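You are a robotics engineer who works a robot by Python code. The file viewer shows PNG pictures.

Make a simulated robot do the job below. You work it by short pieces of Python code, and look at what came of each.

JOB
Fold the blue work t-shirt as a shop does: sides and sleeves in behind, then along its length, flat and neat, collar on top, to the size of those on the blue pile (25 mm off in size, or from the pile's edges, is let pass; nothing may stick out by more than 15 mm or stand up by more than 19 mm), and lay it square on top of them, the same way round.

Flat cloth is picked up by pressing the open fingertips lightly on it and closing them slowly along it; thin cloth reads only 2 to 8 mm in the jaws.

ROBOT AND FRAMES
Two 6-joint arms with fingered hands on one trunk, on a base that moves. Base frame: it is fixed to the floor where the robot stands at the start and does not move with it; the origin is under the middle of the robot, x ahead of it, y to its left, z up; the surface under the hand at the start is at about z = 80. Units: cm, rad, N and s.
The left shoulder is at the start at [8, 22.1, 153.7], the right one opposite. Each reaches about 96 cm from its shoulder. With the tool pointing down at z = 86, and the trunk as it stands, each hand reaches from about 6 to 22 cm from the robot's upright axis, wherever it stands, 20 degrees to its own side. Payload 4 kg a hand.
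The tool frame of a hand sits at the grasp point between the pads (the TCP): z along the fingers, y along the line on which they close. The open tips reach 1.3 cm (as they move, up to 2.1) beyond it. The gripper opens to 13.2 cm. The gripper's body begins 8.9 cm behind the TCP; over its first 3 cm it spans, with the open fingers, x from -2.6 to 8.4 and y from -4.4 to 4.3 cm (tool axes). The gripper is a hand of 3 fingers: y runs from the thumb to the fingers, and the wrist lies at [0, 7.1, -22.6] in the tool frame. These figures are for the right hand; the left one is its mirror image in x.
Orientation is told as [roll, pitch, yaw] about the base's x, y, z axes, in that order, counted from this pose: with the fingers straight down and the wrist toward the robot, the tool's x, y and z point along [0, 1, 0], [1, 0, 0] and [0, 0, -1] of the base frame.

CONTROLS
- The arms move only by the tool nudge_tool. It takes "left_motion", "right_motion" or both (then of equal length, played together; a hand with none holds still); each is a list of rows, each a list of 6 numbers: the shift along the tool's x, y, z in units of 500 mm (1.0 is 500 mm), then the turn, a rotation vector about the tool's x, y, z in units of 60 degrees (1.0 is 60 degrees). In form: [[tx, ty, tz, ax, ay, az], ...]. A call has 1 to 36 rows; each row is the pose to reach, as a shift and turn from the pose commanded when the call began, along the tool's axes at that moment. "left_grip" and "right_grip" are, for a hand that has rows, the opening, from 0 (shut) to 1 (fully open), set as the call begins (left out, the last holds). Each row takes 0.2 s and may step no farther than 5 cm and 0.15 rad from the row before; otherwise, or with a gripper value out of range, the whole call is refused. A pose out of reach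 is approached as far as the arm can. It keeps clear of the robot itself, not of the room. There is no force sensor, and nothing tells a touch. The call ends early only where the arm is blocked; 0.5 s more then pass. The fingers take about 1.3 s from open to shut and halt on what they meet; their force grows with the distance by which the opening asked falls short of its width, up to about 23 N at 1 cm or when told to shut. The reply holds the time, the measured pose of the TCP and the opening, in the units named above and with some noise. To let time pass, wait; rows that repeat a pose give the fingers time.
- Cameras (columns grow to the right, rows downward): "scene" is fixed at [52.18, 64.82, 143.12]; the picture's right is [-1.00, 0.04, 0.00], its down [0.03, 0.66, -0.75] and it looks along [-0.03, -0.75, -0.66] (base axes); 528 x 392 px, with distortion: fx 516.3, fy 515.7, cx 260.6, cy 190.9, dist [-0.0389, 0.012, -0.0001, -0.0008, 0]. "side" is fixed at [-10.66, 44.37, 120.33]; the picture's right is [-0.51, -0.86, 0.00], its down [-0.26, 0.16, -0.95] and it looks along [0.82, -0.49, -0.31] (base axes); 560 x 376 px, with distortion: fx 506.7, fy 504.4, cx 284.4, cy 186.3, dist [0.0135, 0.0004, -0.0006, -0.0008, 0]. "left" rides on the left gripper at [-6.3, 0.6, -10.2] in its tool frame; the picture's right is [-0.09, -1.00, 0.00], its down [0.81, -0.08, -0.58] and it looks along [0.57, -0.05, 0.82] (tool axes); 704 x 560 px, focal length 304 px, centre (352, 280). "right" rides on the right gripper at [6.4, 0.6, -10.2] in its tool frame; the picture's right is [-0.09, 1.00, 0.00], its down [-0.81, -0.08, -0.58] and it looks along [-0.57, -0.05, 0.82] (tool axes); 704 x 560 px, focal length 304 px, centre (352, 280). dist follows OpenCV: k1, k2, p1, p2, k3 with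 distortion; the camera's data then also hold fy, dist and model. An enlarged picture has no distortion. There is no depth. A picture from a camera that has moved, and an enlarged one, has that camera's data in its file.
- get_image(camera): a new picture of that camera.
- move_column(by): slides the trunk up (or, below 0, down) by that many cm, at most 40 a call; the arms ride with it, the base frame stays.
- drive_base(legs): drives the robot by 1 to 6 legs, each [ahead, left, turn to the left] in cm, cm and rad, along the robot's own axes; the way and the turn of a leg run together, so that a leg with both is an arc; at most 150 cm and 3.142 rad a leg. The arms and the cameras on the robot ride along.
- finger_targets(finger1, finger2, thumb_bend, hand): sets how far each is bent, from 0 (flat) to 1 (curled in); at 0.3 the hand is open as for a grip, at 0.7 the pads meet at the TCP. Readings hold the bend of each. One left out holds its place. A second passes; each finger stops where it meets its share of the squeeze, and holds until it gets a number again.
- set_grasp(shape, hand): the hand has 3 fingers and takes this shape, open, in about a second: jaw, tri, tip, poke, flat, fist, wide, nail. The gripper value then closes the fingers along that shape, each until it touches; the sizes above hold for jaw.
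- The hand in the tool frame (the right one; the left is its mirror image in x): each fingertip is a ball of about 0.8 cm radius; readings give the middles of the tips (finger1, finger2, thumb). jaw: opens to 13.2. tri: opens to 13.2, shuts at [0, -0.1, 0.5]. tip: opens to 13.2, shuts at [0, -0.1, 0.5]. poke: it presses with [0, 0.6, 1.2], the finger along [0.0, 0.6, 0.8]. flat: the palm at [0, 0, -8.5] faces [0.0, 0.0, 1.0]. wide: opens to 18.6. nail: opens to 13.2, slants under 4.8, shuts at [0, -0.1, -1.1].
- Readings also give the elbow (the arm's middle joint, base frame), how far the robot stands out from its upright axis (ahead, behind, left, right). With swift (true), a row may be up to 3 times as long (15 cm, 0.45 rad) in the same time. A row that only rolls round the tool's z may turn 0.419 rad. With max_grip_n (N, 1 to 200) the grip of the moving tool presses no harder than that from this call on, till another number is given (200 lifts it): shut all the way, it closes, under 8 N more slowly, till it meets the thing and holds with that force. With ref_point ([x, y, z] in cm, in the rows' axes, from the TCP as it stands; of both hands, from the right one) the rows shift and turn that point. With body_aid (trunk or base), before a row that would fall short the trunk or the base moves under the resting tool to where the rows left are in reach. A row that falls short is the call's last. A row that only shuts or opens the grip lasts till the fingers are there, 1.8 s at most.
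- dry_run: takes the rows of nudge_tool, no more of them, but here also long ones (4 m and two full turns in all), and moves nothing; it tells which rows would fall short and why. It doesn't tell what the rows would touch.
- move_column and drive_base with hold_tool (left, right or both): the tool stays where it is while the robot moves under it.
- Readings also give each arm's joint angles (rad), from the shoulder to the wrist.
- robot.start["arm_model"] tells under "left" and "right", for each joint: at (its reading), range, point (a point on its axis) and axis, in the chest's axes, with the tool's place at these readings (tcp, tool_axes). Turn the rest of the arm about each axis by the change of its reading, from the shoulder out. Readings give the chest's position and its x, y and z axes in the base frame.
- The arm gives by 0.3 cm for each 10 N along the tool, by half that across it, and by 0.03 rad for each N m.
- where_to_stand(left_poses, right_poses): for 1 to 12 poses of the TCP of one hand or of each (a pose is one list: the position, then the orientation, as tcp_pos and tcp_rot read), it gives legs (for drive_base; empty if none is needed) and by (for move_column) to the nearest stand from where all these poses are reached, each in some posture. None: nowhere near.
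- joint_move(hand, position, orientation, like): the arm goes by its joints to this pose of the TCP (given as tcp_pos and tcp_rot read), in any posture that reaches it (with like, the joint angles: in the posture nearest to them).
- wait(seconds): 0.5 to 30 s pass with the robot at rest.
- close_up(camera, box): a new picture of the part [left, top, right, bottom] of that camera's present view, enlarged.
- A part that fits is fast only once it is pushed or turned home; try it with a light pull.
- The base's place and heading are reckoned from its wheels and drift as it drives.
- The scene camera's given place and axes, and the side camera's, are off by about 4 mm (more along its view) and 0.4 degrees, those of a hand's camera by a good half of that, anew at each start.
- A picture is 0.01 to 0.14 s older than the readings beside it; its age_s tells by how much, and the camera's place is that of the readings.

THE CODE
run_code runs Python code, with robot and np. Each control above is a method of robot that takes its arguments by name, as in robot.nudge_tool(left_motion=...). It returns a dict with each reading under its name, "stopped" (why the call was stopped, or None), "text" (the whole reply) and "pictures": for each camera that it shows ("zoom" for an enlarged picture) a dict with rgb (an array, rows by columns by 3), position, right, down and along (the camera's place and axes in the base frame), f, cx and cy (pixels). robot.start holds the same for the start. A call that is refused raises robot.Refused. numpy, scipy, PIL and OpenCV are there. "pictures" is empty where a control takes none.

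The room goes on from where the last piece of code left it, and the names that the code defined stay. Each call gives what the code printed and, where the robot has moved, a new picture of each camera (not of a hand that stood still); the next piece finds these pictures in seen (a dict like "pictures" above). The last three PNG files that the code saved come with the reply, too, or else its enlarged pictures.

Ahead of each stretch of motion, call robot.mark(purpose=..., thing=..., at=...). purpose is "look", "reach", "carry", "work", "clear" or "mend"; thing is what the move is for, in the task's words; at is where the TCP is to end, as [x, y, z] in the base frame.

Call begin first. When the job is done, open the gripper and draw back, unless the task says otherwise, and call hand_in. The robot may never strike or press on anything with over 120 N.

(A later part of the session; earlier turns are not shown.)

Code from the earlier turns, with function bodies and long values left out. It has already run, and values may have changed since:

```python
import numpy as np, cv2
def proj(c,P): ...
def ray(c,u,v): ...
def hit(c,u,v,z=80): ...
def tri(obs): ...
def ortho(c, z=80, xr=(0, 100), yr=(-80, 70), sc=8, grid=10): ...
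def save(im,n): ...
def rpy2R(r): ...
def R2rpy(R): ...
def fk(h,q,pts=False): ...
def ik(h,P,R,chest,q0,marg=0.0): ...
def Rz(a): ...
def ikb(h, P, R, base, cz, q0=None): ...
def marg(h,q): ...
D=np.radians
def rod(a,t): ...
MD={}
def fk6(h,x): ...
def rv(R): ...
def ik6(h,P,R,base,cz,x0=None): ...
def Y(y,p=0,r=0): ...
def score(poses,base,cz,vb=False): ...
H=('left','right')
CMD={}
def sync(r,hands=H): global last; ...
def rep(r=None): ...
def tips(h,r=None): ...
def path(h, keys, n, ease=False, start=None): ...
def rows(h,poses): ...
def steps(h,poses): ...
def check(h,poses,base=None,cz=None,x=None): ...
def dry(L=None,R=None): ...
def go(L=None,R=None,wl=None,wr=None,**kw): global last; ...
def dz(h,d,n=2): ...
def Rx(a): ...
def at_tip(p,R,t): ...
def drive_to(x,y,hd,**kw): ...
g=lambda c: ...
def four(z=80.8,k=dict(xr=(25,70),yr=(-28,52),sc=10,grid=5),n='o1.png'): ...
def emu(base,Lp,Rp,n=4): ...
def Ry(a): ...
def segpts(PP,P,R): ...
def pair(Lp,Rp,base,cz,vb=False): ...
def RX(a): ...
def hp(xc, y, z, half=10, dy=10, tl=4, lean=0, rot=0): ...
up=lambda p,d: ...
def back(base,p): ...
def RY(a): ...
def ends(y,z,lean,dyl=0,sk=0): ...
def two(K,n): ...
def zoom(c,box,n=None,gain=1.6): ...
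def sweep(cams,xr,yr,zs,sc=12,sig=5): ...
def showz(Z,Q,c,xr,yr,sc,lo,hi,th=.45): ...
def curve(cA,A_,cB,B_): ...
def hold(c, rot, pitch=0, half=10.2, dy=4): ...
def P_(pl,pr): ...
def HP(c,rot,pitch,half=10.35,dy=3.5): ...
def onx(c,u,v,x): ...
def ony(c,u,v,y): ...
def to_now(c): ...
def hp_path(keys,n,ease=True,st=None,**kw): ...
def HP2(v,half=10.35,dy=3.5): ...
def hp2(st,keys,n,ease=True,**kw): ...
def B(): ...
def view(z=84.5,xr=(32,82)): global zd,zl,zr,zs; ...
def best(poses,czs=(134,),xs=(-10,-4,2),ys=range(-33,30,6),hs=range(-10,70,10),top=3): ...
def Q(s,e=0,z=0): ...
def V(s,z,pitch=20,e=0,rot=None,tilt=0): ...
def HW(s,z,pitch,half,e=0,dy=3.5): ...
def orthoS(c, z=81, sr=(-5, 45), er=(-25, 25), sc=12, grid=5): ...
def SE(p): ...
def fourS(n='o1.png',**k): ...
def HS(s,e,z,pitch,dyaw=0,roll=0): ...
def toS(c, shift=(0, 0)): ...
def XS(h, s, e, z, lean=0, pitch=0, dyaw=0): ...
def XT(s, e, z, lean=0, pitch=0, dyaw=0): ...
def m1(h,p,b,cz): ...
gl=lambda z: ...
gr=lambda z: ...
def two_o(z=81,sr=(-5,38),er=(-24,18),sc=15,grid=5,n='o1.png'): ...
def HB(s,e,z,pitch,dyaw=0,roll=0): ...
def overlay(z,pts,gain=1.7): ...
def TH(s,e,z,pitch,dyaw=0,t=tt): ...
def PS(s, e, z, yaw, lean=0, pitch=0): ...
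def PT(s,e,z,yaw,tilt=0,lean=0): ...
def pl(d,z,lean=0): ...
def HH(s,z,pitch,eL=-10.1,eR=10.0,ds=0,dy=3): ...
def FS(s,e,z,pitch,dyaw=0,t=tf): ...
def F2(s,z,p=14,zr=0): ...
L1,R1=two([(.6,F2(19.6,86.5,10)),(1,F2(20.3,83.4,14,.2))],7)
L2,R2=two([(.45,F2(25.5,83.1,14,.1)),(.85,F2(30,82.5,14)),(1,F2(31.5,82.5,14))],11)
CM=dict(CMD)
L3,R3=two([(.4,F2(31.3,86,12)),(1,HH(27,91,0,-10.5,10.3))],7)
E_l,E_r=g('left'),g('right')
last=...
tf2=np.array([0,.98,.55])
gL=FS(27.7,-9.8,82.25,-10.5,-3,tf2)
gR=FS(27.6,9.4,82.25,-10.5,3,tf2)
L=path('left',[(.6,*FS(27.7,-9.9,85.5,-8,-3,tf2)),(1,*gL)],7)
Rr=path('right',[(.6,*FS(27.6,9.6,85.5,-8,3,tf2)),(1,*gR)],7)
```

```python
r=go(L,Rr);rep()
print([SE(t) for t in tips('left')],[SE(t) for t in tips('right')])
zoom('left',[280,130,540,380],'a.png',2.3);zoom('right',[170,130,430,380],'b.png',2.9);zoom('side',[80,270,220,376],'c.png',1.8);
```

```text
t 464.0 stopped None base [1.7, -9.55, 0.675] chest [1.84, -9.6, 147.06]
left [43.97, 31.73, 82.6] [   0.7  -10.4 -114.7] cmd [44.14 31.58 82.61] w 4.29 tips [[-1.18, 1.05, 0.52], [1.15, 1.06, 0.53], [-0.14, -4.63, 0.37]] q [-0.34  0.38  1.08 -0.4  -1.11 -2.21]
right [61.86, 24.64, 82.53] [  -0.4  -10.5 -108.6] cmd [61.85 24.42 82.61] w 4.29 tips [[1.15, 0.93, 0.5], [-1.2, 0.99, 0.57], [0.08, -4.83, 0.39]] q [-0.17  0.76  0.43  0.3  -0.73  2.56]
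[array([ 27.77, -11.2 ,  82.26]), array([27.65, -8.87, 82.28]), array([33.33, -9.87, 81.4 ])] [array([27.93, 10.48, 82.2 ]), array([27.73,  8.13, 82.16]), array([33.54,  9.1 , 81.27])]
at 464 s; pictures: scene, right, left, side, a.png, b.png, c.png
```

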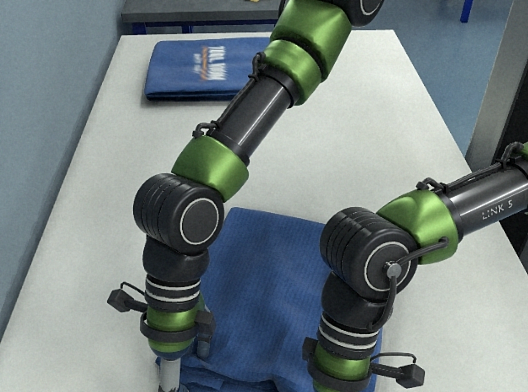

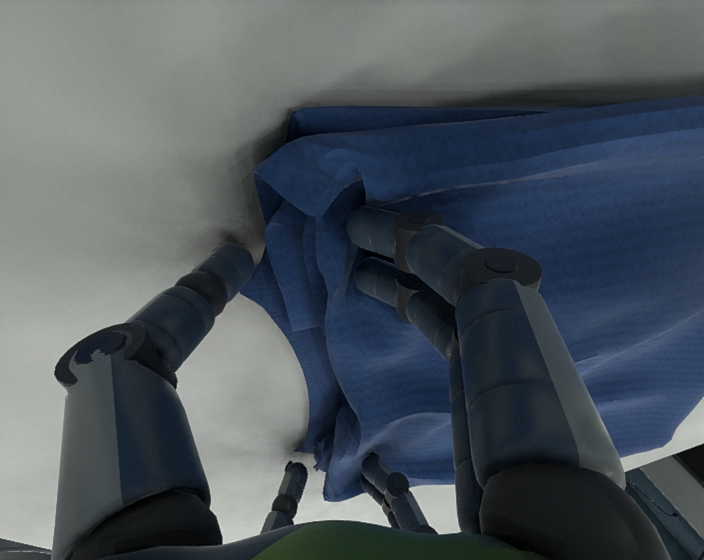

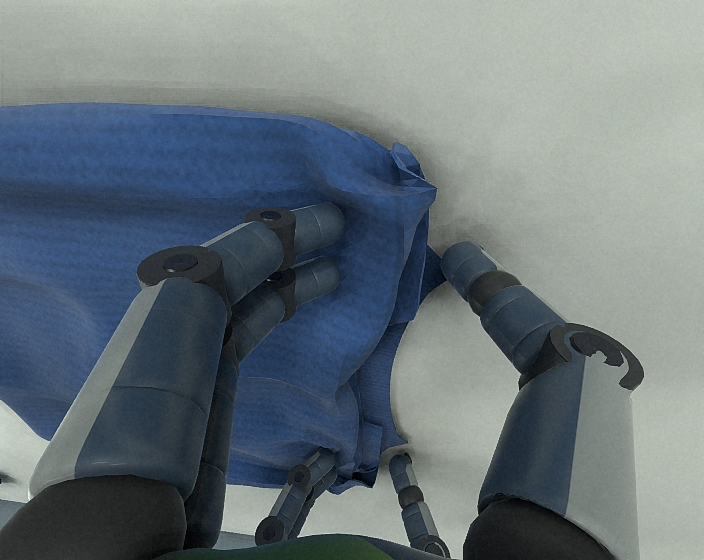

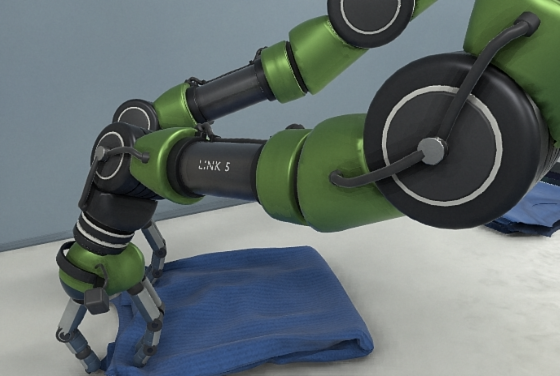

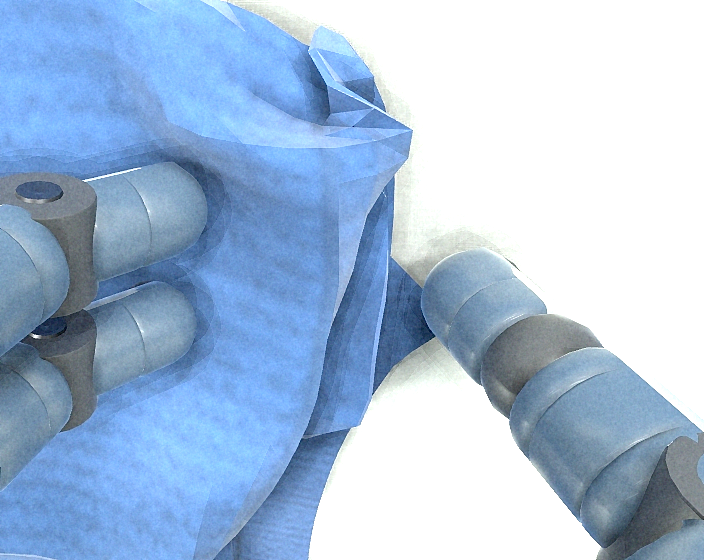

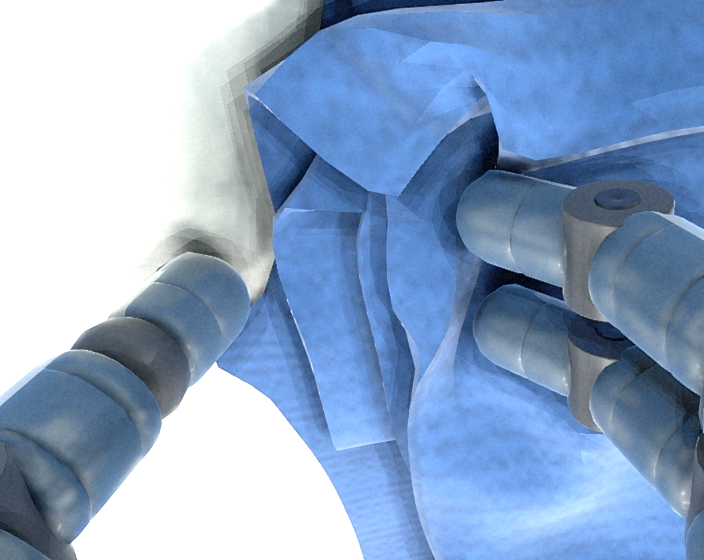

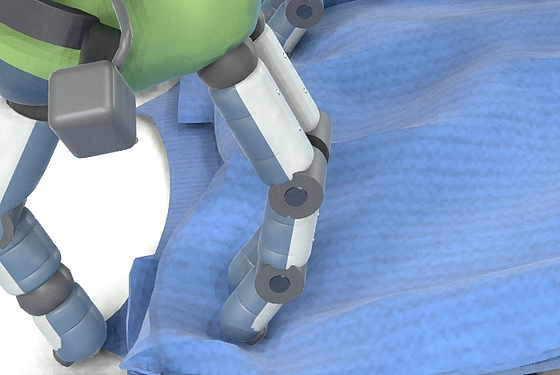

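```python
r=go(dz('left',-.3,1),dz('right',-.2,1))
for h in H: last=robot.finger_targets(thumb_bend=.68,hand=h)
rep()
zoom('left',[260,130,500,380],'a.png',2.3);zoom('right',[200,130,440,380],'b.png',2.9);
```

```text
t 467.7 stopped None base [1.7, -9.55, 0.675] chest [1.84, -9.59, 147.06]
left [43.96, 31.7, 82.34] [   0.7  -10.4 -114.6] cmd [44.14 31.58 82.31] w 1.14 tips [[-1.16, 1.06, 0.6], [1.15, 1.06, 0.53], [0.05, -1.33, 0.39]] q [-0.34  0.38  1.07 -0.41 -1.1  -2.21]
right [61.82, 24.63, 82.35] [  -0.4  -10.5 -108.6] cmd [61.85 24.42 82.41] w 1.36 tips [[1.21, 0.98, 0.43], [-1.19, 1.03, 0.67], [-0.07, -1.7, 0.54]] q [-0.17  0.77  0.41  0.3  -0.72  2.56]
at 468 s; pictures: scene, right, left, side, a.png, b.png
```

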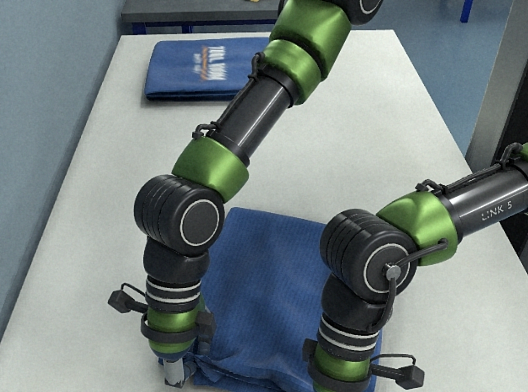

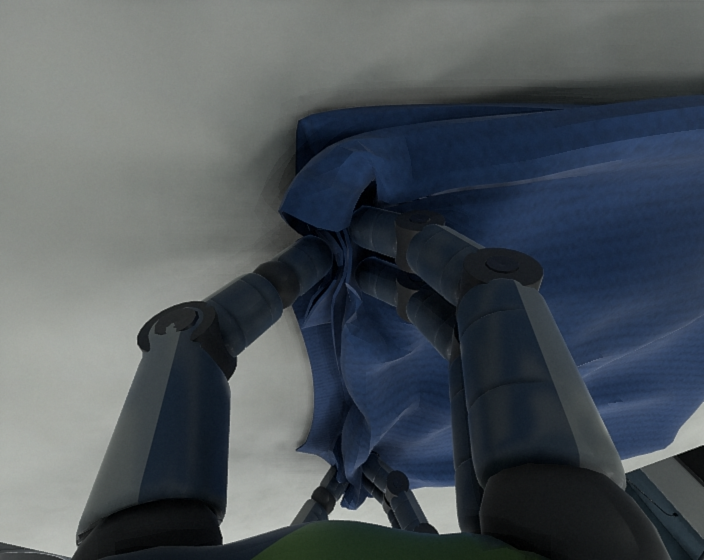

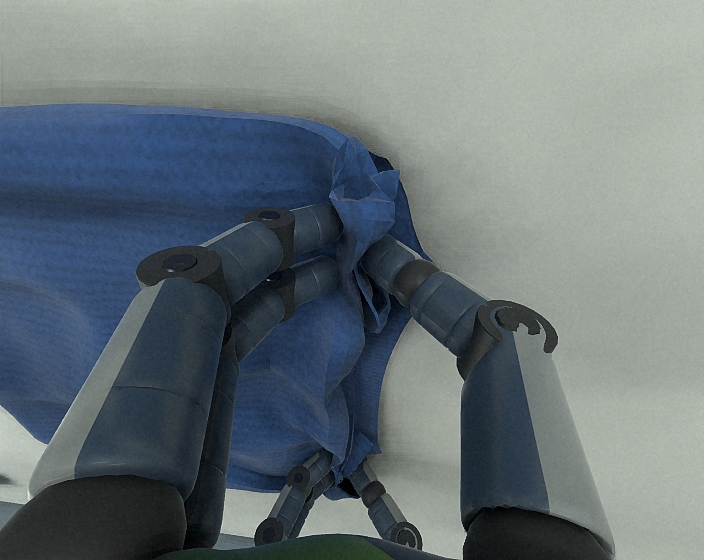

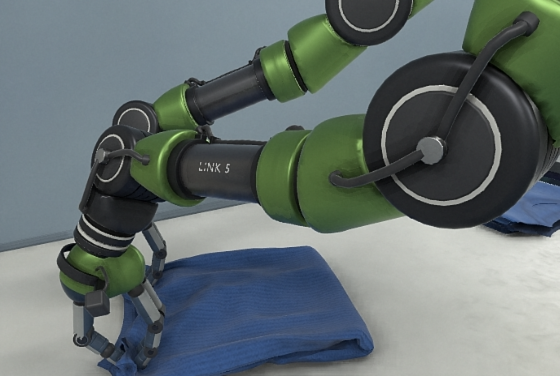

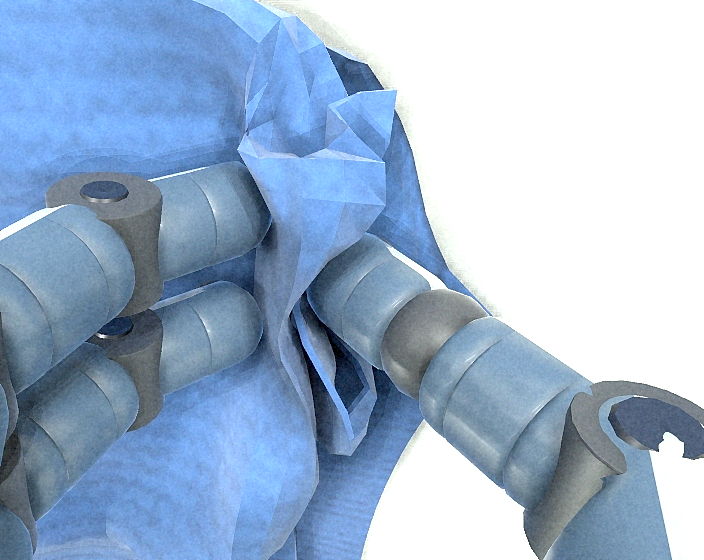

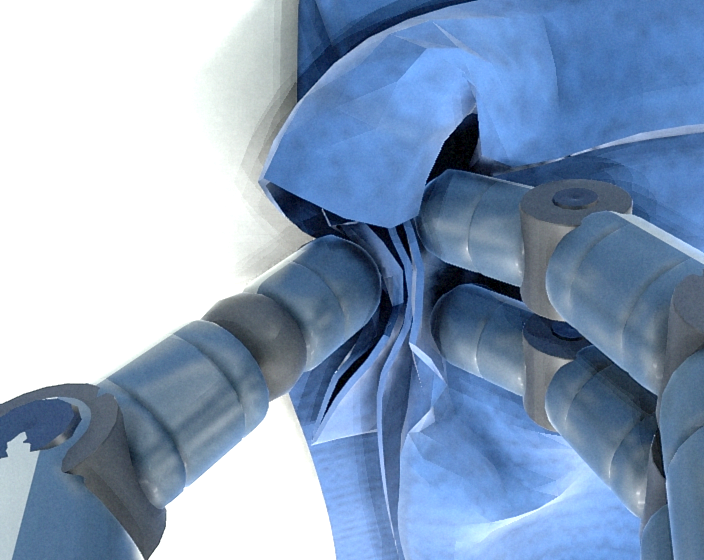

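```python
bb=(1.8,-9.6,38.7)
def HH(s,z,pitch,eL=-9.6,eR=9.6,ds=0,dy=3):
    return HB(s+ds,eL,z,pitch,-dy),HB(s-ds,eR,z,pitch,dy)
for cz in (147,153,158):
    print(cz,[np.round(pair(*HH(*p),bb,cz),2).tolist() for p in [(-3,108,20),(-3,108,30),(-3,108,40),(0,110,30),(12,97,10),(26.5,82.5,-10),(26.5,82.5,0)]])
# leaning the tools away from the robot eases the wrists
def H3(s,z,pitch,rl=0,rr=0,eL=-9.6,eR=9.6,ds=0,dy=3):
    return HB(s+ds,eL,z,pitch,-dy,rl),HB(s-ds,eR,z,pitch,dy,rr)
for rl in (0,-10,-20):
  for dy in (3,-10):
    print(rl,dy,[np.round(pair(*H3(-3,108,p,rl,0,dy=dy),bb,147),2).tolist() for p in (10,20,30,40)])
for p in (20,30):
  for h,pp in zip(H,H3(-3,108,p)):
    x,e,m,PP=ik6(h,*pp,(bb[0],bb[1],D(bb[2])),147);print(h,x.round(2),round(e,2),MD[h][5].T.round(2).tolist())
```

```text
147 [[-0.89, 13.12], [0.01, 10.81], [0.04, 7.84], [0.06, 12.78], [0.39, 16.76], [0.41, 18.83], [0.5, 18.63]]
153 [[0.04, 11.3], [0.05, 8.63], [0.05, 5.75], [0.1, 11.05], [0.5, 16.56], [-1.89, 19.2], [0.28, 18.88]]
158 [[0.1, 10.41], [0.09, 7.69], [0.07, 5.47], [0.13, 10.21], [0.6, 16.54], [-35.89, 19.2], [-16.81, 19.2]]
0 3 [[-2.57, 15.14], [-0.89, 13.12], [0.01, 10.81], [0.04, 7.84]]
0 -10 [[-7.27, 12.91], [-5.52, 11.47], [-4.13, 9.07], [-3.17, 6.58]]
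-10 3 [[0.04, 16.11], [0.08, 13.43], [0.11, 10.91], [0.14, 9.49]]
-10 -10 [[-3.63, 16.04], [-2.0, 13.95], [-0.69, 11.46], [0.01, 8.2]]
-20 3 [[0.09, 17.49], [0.09, 14.39], [0.12, 11.8], [0.18, 9.15]]
-20 -10 [[0.02, 17.16], [0.06, 14.38], [0.09, 11.83], [0.11, 9.9]]
left [-1.31  0.17  2.01 -1.23 -2.01 -2.06] 0.89 [[-1.87, -1.15, 0.03, -2.86, -2.01, -3.0], [1.87, 2.16, 2.57, 2.86, 2.01, 3.0]]
right [ 0.54 -0.27  2.48  0.88 -1.56  2.33] 0.01 [[-1.87, -1.15, 0.03, -2.86, -2.01, -3.0], [1.87, 2.16, 2.57, 2.86, 2.01, 3.0]]
left [-1.39  0.16  1.94 -1.39 -1.99 -2.03] 0.0 [[-1.87, -1.15, 0.03, -2.86, -2.01, -3.0], [1.87, 2.16, 2.57, 2.86, 2.01, 3.0]]
right [ 0.67 -0.35  2.45  1.09 -1.46  2.16] 0.0 [[-1.87, -1.15, 0.03, -2.86, -2.01, -3.0], [1.87, 2.16, 2.57, 2.86, 2.01, 3.0]]
at 468 s; pictures: none, as the robot has not moved
```

```python
for rr in (0,8,15):print(rr,np.round(pair(*H3(-3,108,12,-20,rr),bb,147),2),np.round(pair(*H3(0,110,12,-20,rr),bb,147),2))
K=[(.1,H3(27,85.5,-8,0,0,-9.7,9.5)),(.5,H3(13,98,5,-8,3)),(.86,H3(0.5,109.3,12,-19,8)),(1,H3(-3,108,12,-20,8))]
L,Rr=two(K,26)
check('left',L,B());check('right',Rr,B());print(dry(L,Rr)['text'][:200])
```

```text
0 [ 0.09 16.87] [ 0.1  19.13]
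8 [ 0.17 16.54] [ 0.18 18.93]
15 [ 0.17 16.49] [ 0.2 18.9]
left steps (np.float64(2.14), np.float64(0.03)) err 0.00 margin 0.17 elbow z 110 wrist x 42
right steps (np.float64(2.14), np.float64(0.025)) err 0.01 margin 0.17 elbow z 109 wrist x 61
every row is in reach
left fingertips at the last pose, as now bent (base frame): [[31.0, 1.8, 107.2], [33.0, 0.7, 108.1], [32.9, 3.3, 108.4]]
right fingertips at the last pose, as now bent (base fram
at 468 s; pictures: scene, side
```

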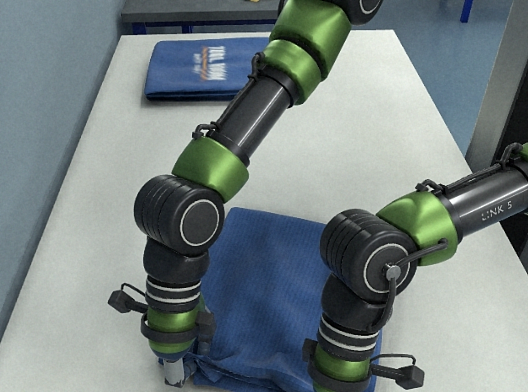

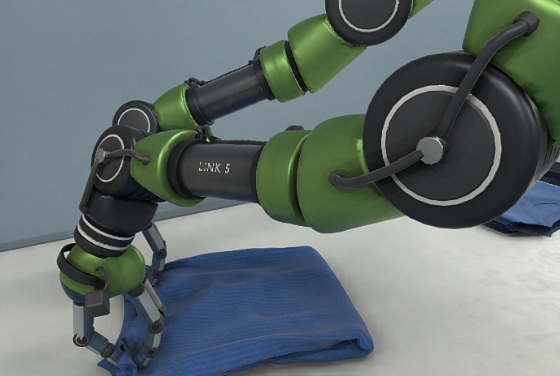

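```python
r=go([CMD['left']],[CMD['right']],wl=0,wr=0,max_grip_n=10)
robot.mark(purpose='mend',thing='blue work t-shirt',at=list(map(float,L[-1][0])))
r=go(L[:5],Rr[:5]);rep()
zoom('side',[80,250,260,376],'c.png',1.8);
```

```text
t 471.1 stopped None base [1.7, -9.55, 0.675] chest [1.82, -9.64, 147.06]
left [42.5, 27.77, 89.01] [   1.    -5.  -114.5] cmd [42.67 27.65 89.05] w 0.0 tips [[-1.17, 0.74, 0.66], [1.23, 0.52, 0.64], [0.1, -1.2, 0.52]] q [-0.44  0.24  1.46 -0.48 -1.31 -2.19]
right [60.58, 20.73, 89.01] [  -0.6   -5.1 -108.5] cmd [60.59 20.58 89.02] w 0.0 tips [[1.29, 0.66, 0.57], [-1.21, 0.69, 0.54], [0.06, -0.99, 0.52]] q [-0.12  0.42  1.2   0.3  -1.08  2.62]
at 471 s; pictures: scene, right, left, side, c.png
```

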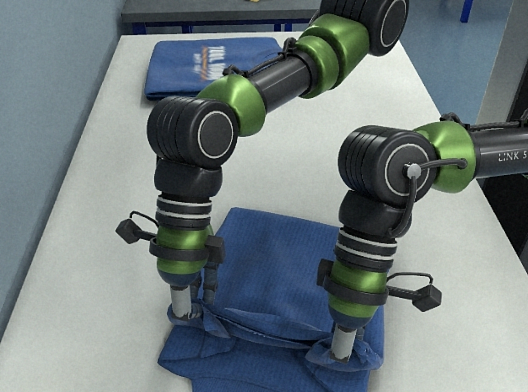

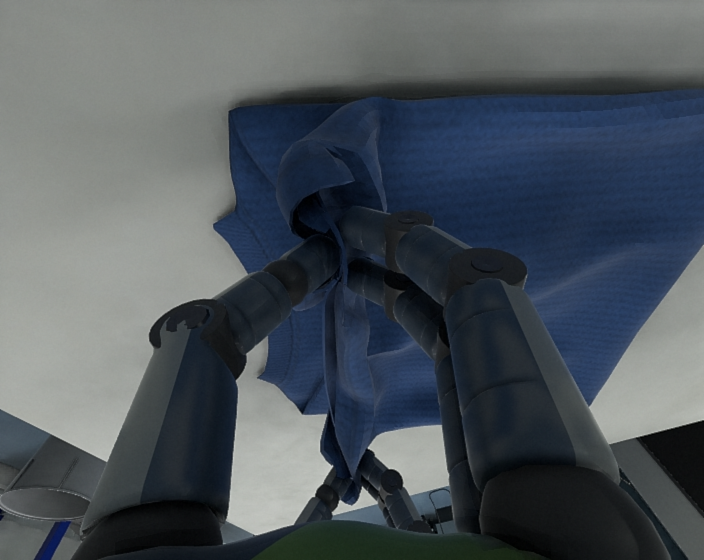

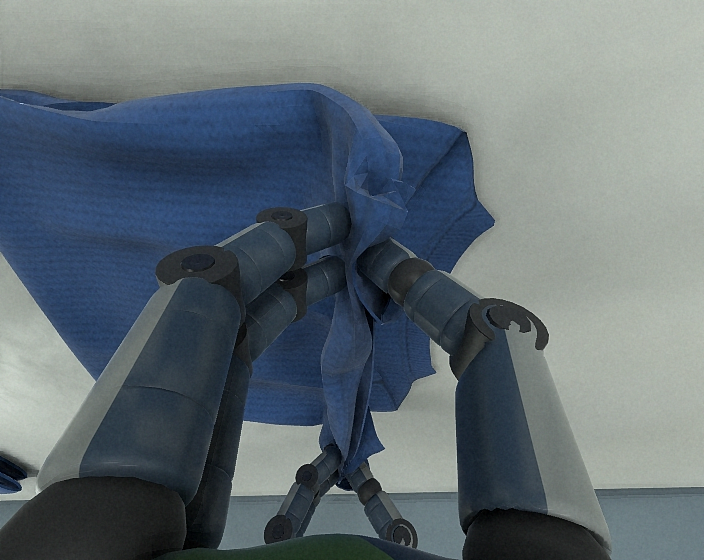

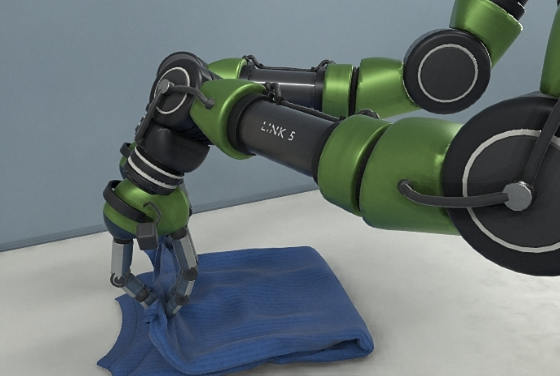

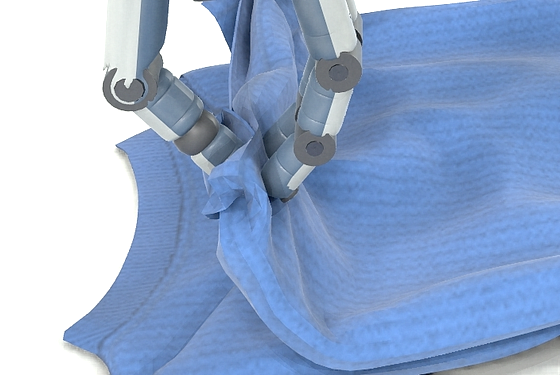

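```python
r=go(L[5:],Rr[5:])
F_l,F_r=g('left'),g('right')
K=[(.5,H3(3,105.0,12,-15,6,ds=.4)),(1,H3(10,98.8,8,-6,3,ds=.4))]
L,Rr=two(K,11)
check('left',L,B());check('right',Rr,B())
r=go(L,Rr);rep()
two_o(z=81.5,sr=(-10,38),er=(-19,19),sc=15)
save(orthoS(g('side'),z=81.4,sr=(-8,38),er=(-19,19),sc=15),'c.png')
```

```text
left steps (np.float64(1.91), np.float64(0.039)) err 0.00 margin 0.20 elbow z 109 wrist x 31
right steps (np.float64(1.96), np.float64(0.022)) err 0.00 margin 0.19 elbow z 109 wrist x 53
t 479.3 stopped None base [1.7, -9.55, 0.675] chest [1.74, -9.77, 147.05]
left [37.3, 14.58, 99.23] [   5.6    8.4 -114.5] cmd [37.42 14.42 99.29] w 0.0 tips [[-1.22, 0.61, 0.68], [1.23, 0.52, 0.64], [0.1, -1.2, 0.52]] q [-0.84  0.03  1.98 -0.78 -1.61 -1.99]
right [54.95, 6.77, 99.18] [  -2.5    8.2 -108.7] cmd [55.04  6.54 99.29] w 0.0 tips [[1.29, 0.66, 0.57], [-1.17, 0.47, 0.6], [0.06, -0.99, 0.52]] q [ 0.13 -0.01  2.01  0.54 -1.35  2.52]
at 480 s; pictures: scene, right, left, side, o1.png, c.png
```

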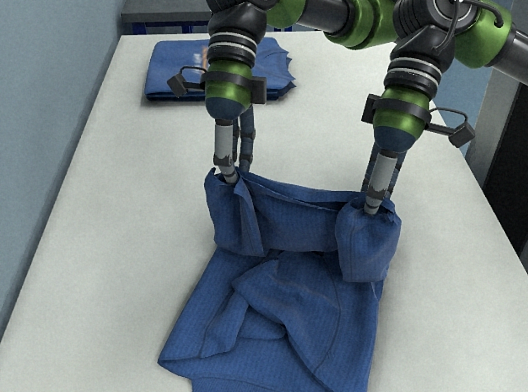

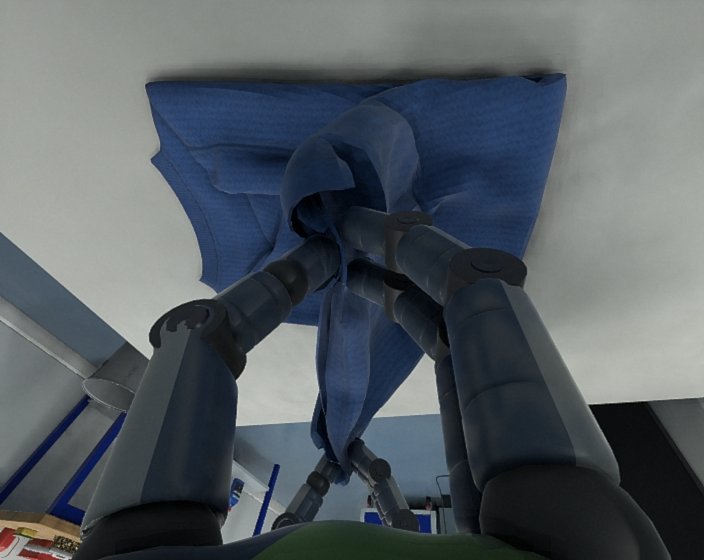

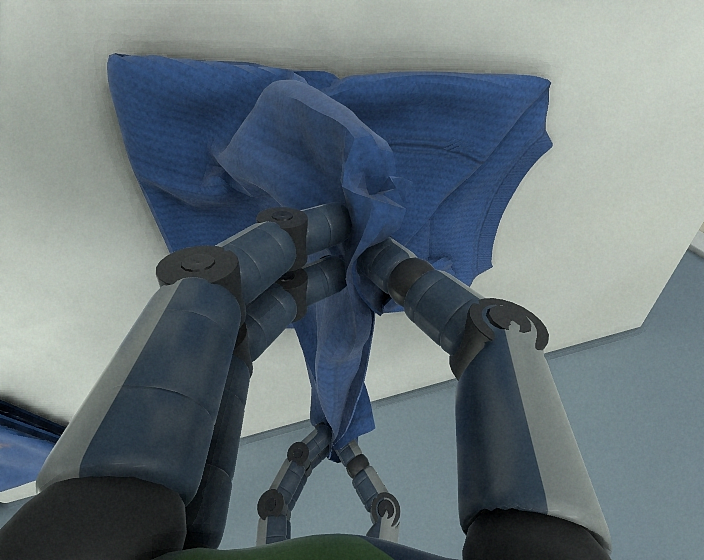

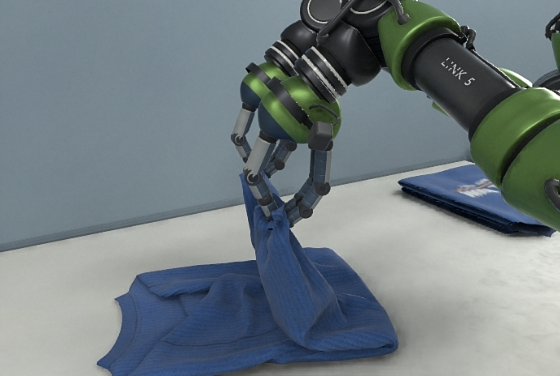

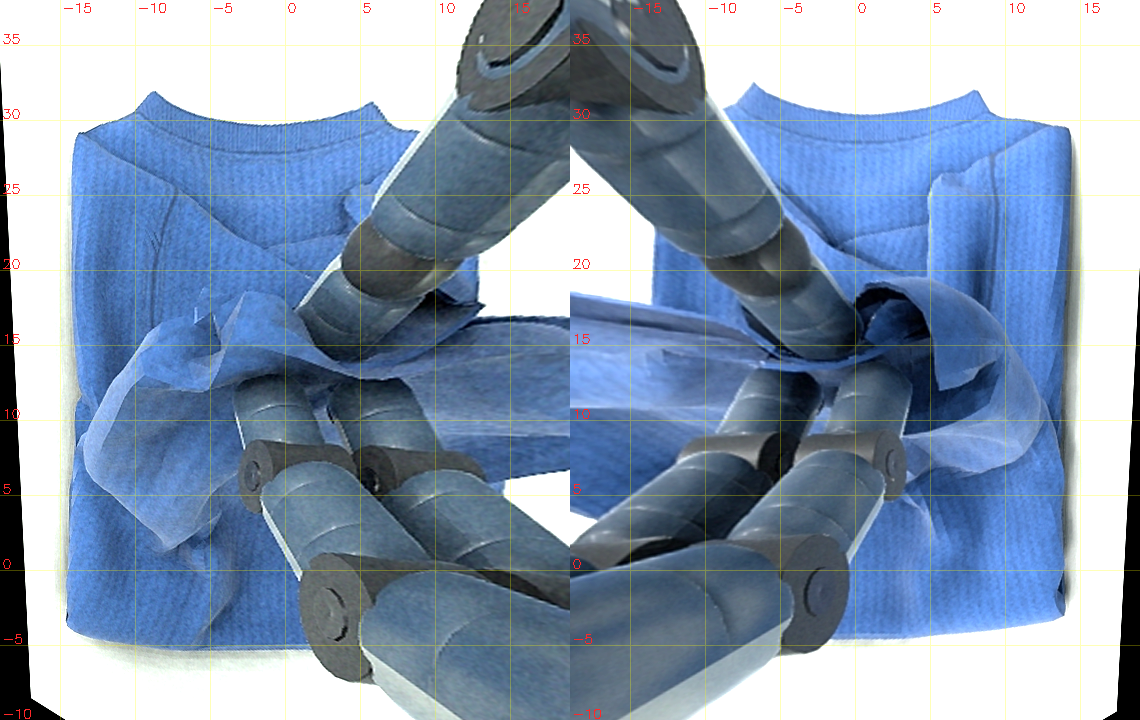

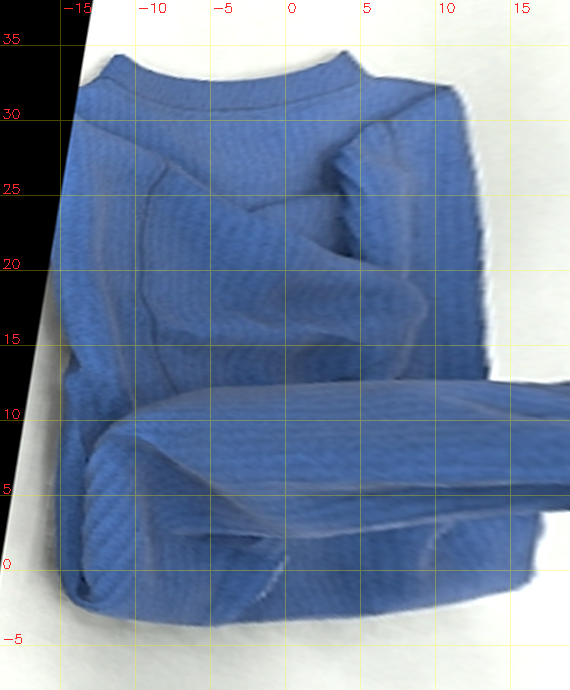

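```python
L,Rr=two([(1,H3(10.3,104.5,10,-6,3,-9.8,9.8,ds=.3))],6)
check('left',L,B());check('right',Rr,B())
r=go(L,Rr);rep()
two_o(z=81.5,sr=(-10,38),er=(-19,19),sc=15)
save(orthoS(g('side'),z=81.4,sr=(-8,38),er=(-19,19),sc=15),'c.png')
zoom('scene',[170,130,430,392],'a.png',1.9);
```

```text
left steps (np.float64(0.95), np.float64(0.006)) err 0.00 margin 0.29 elbow z 110 wrist x 31
right steps (np.float64(0.95), np.float64(0.006)) err 0.00 margin 0.41 elbow z 110 wrist x 53
t 481.4 stopped None base [1.7, -9.55, 0.675] chest [1.74, -9.79, 147.05]
left [37.17, 14.75, 104.9] [   5.5   10.3 -114.6] cmd [ 37.3   14.66 104.99] w 0.0 tips [[-1.22, 0.61, 0.68], [1.23, 0.52, 0.64], [0.1, -1.2, 0.52]] q [-0.86  0.07  2.09 -0.83 -1.71 -2.1 ]
right [55.23, 7.01, 104.9] [  -2.4    9.9 -108.7] cmd [ 55.36   6.83 104.99] w 0.0 tips [[1.29, 0.66, 0.57], [-1.17, 0.47, 0.6], [0.06, -0.99, 0.52]] q [ 0.14  0.05  2.12  0.55 -1.47  2.6 ]
at 482 s; pictures: scene, right, left, side, o1.png, c.png, a.png
```

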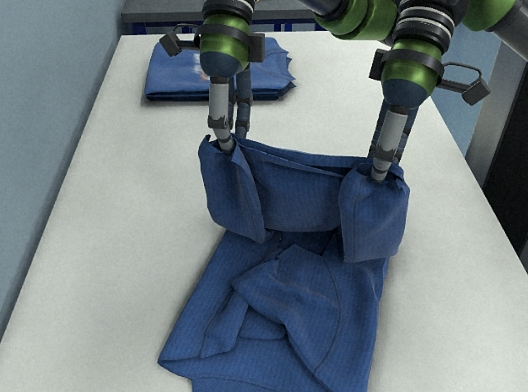

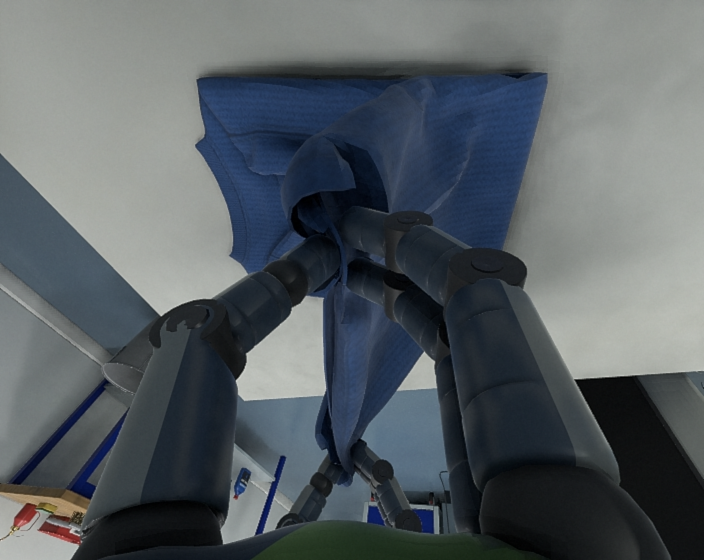

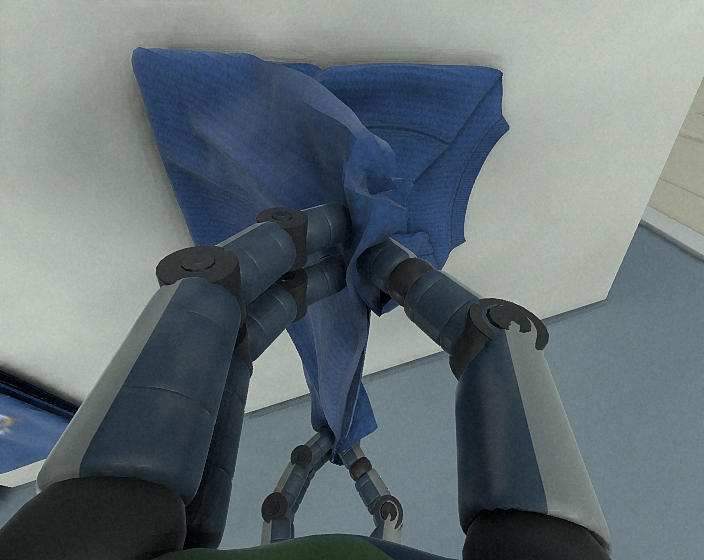

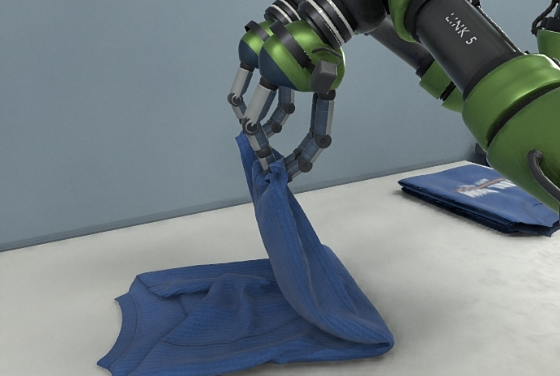

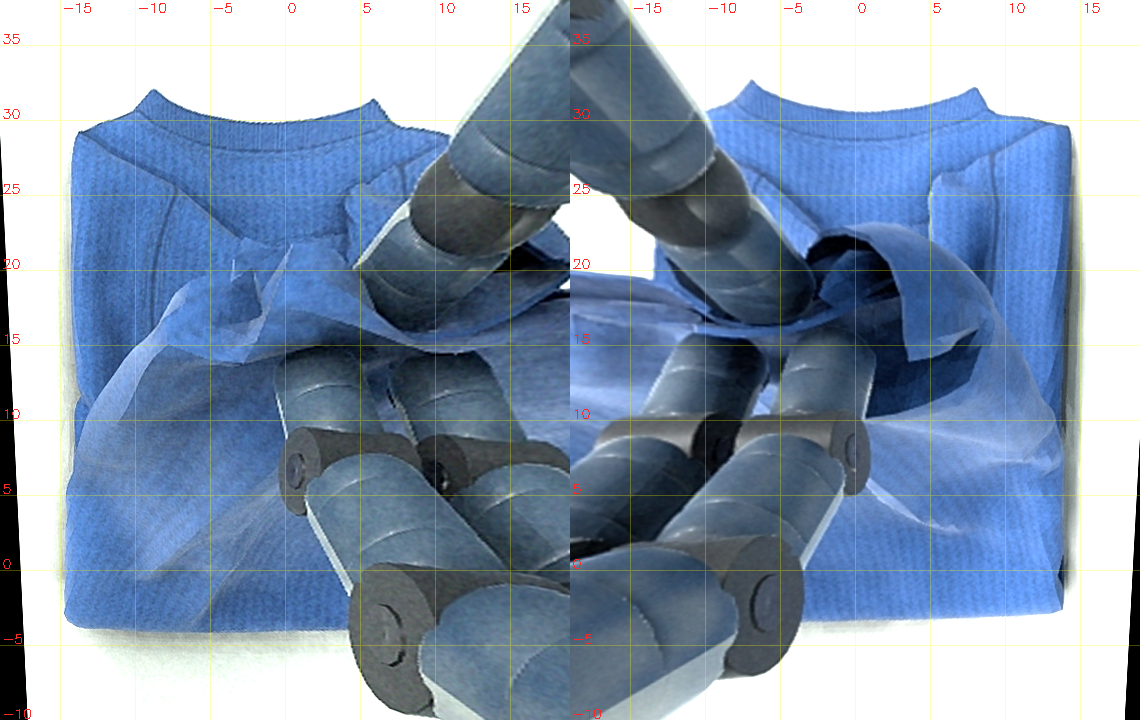

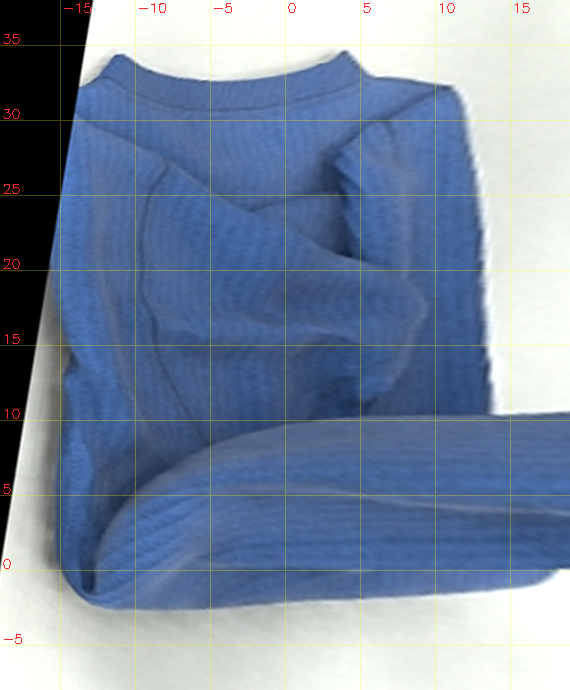

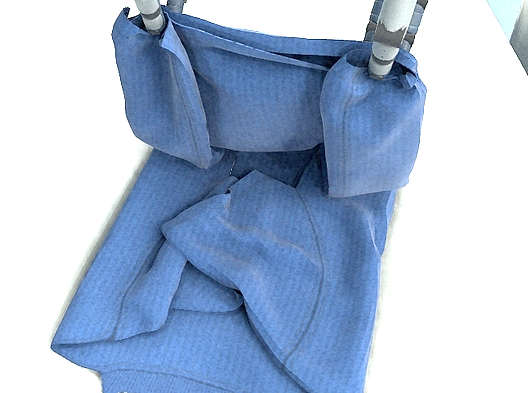

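```python
K=[(.3,H3(15.0,98.6,4,-3,1,-9.7,9.8,ds=.3)),(.65,H3(20.8,90.5,-5,0,0,-9.6,9.7,ds=.2)),(1,H3(26.0,83.4,-14,0,0,-9.5,9.6,ds=.1))]
L,Rr=two(K,20)
check('left',L,B());check('right',Rr,B());print(dry(L,Rr)['text'][:60])
robot.mark(purpose='work',thing='blue work t-shirt',at=list(map(float,L[-1][0])))
r=go(L,Rr);rep()
two_o(z=81.8,sr=(-10,38),er=(-19,19),sc=15)
save(orthoS(g('side'),z=81.4,sr=(-8,38),er=(-19,19),sc=15),'c.png')
zoom('side',[90,240,400,376],'a.png',1.7);
```

```text
left steps (np.float64(1.46), np.float64(0.025)) err 0.00 margin 0.31 elbow z 110 wrist x 43
right steps (np.float64(1.48), np.float64(0.023)) err 0.00 margin 0.37 elbow z 110 wrist x 61
every row is in reach
left fingertips at the last pose, as n
t 486.4 stopped None base [1.7, -9.55, 0.675] chest [1.84, -9.62, 147.06]
left [43.25, 29.25, 83.93] [   1.   -13.8 -114.9] cmd [43.44 29.12 83.89] w 0.0 tips [[-1.21, 0.71, 0.76], [1.23, 0.52, 0.64], [0.04, -1.16, 0.55]] q [-0.36  0.35  1.17 -0.34 -1.21 -2.24]
right [61.06, 22.11, 83.78] [  -0.7  -13.7 -108.6] cmd [61.11 21.87 83.89] w 0.0 tips [[1.29, 0.66, 0.57], [-1.16, 0.59, 0.58], [0.06, -0.99, 0.52]] q [-0.15  0.64  0.7   0.24 -0.93  2.62]
at 486 s; pictures: scene, right, left, side, o1.png, c.png, a.png
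```

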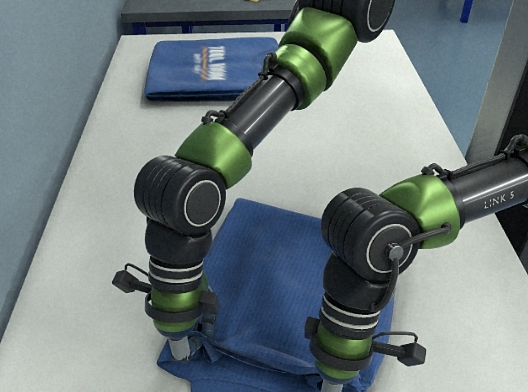

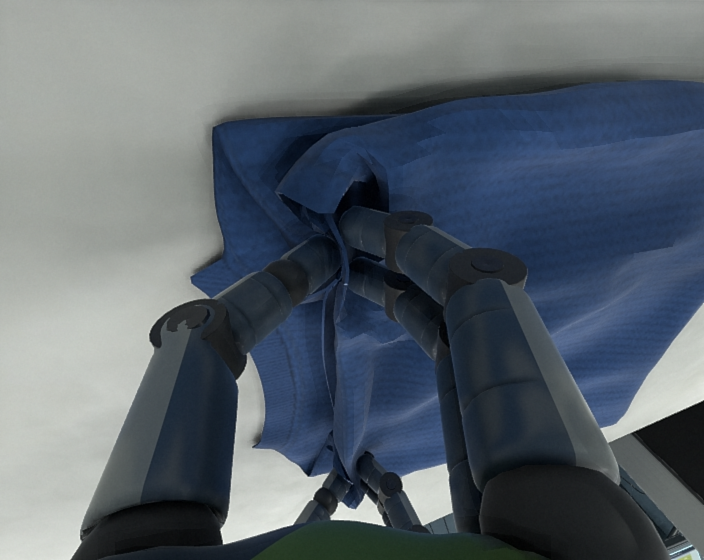

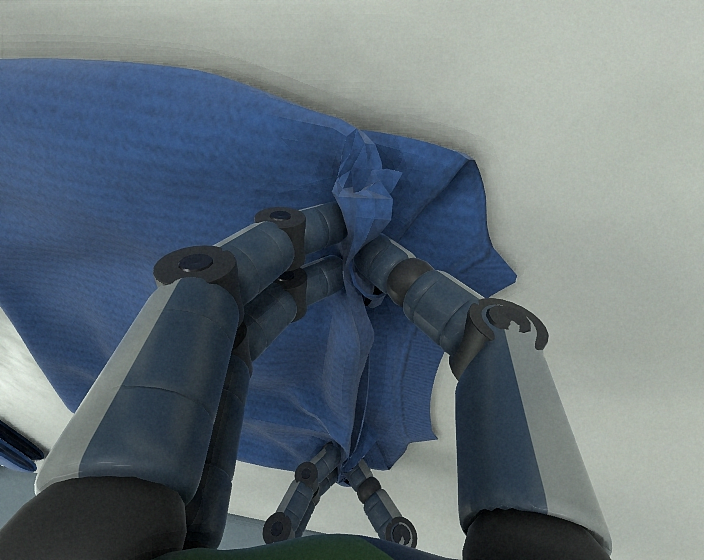

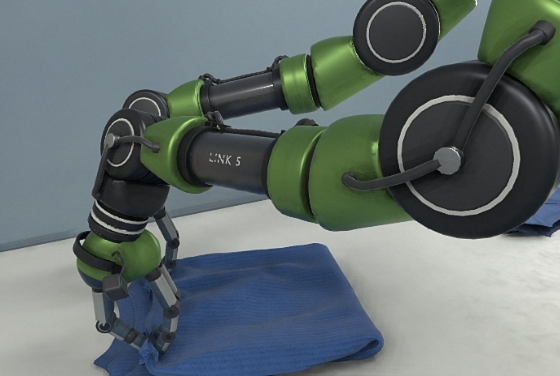

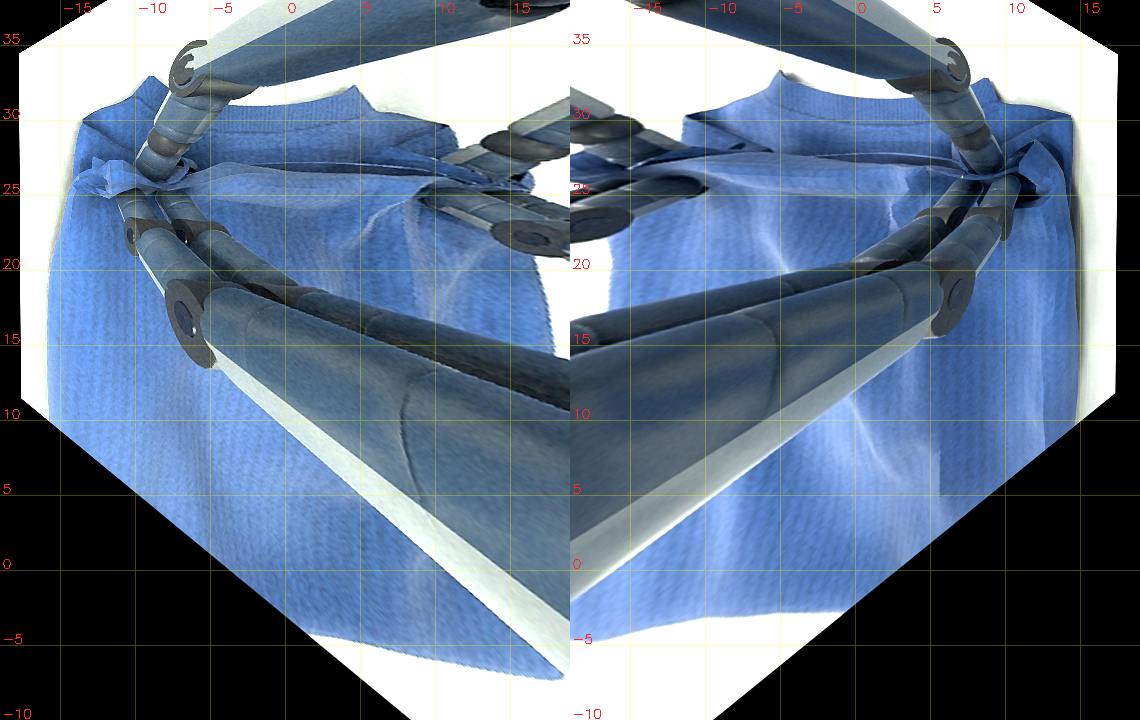

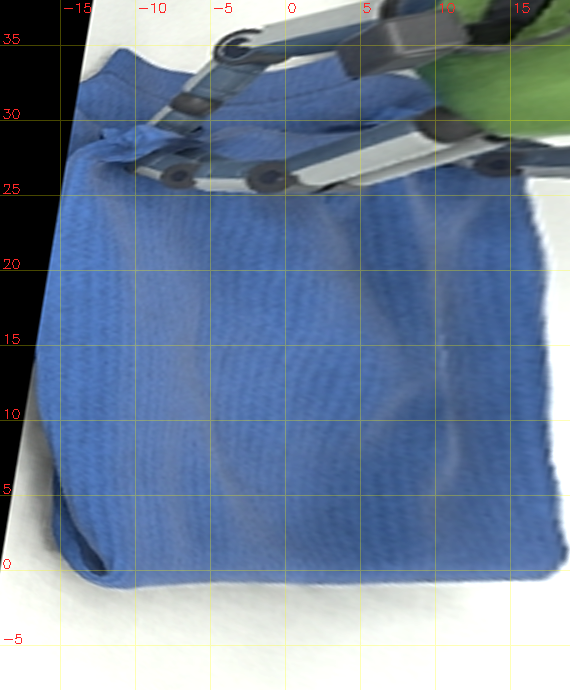

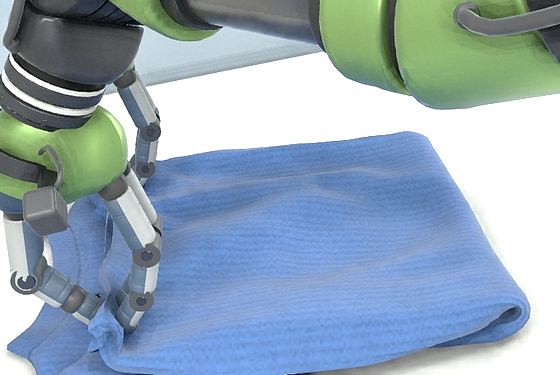

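```python
robot.mark(purpose='clear',thing='blue work t-shirt',at=list(map(float,H3(24,91,0)[0][0])))
L,Rr=two([(1,H3(26.0,82.7,-6,0,0,-9.5,9.6,ds=.1))],2);r=go(L,Rr)
for h in H: last=robot.finger_targets(finger1=.69,finger2=.69,thumb_bend=.47,hand=h)
K=[(.2,H3(26.8,82.9,4,0,0,-9.3,9.3)),(.5,H3(29.3,82.8,6,0,0,-8.8,8.7)),(.7,H3(29.3,86,4,0,0,-8.8,8.7)),(1,H3(25.5,91,0,0,0,-8.5,8.5))]
L,Rr=two(K,14)
check('left',L,B());check('right',Rr,B())
r=go(L,Rr);rep()
E_l,E_r=g('left'),g('right')
two_o(z=81.6,sr=(-6,38),er=(-19,19),sc=17)
zb=zoom('side',[90,240,400,376],'a.png',1.7);
```

```text
left steps (np.float64(1.83), np.float64(0.082)) err 0.01 margin 0.67 elbow z 112 wrist x 42
right steps (np.float64(1.83), np.float64(0.082)) err 0.01 margin 0.36 elbow z 113 wrist x 59
t 493.6 stopped None base [1.7, -9.55, 0.675] chest [1.79, -9.69, 147.06]
left [43.93, 28.19, 91.47] [  -0.1    0.  -114.7] cmd [44.1  28.08 91.5 ] w 4.29 tips [[-1.21, 0.99, 0.62], [1.17, 0.87, 0.54], [0.05, -4.65, 0.42]] q [-0.48  0.26  1.49 -0.57 -1.33 -2.18]
right [59.76, 21.97, 91.39] [  -0.1   -0.1 -108.7] cmd [59.89 21.8  91.5 ] w 4.22 tips [[1.2, 0.95, 0.6], [-1.23, 1.03, 0.47], [-0.05, -4.69, 0.4]] q [-0.13  0.38  1.32  0.32 -1.07  2.64]
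at 494 s; pictures: scene, right, left, side, o1.png, a.png
```

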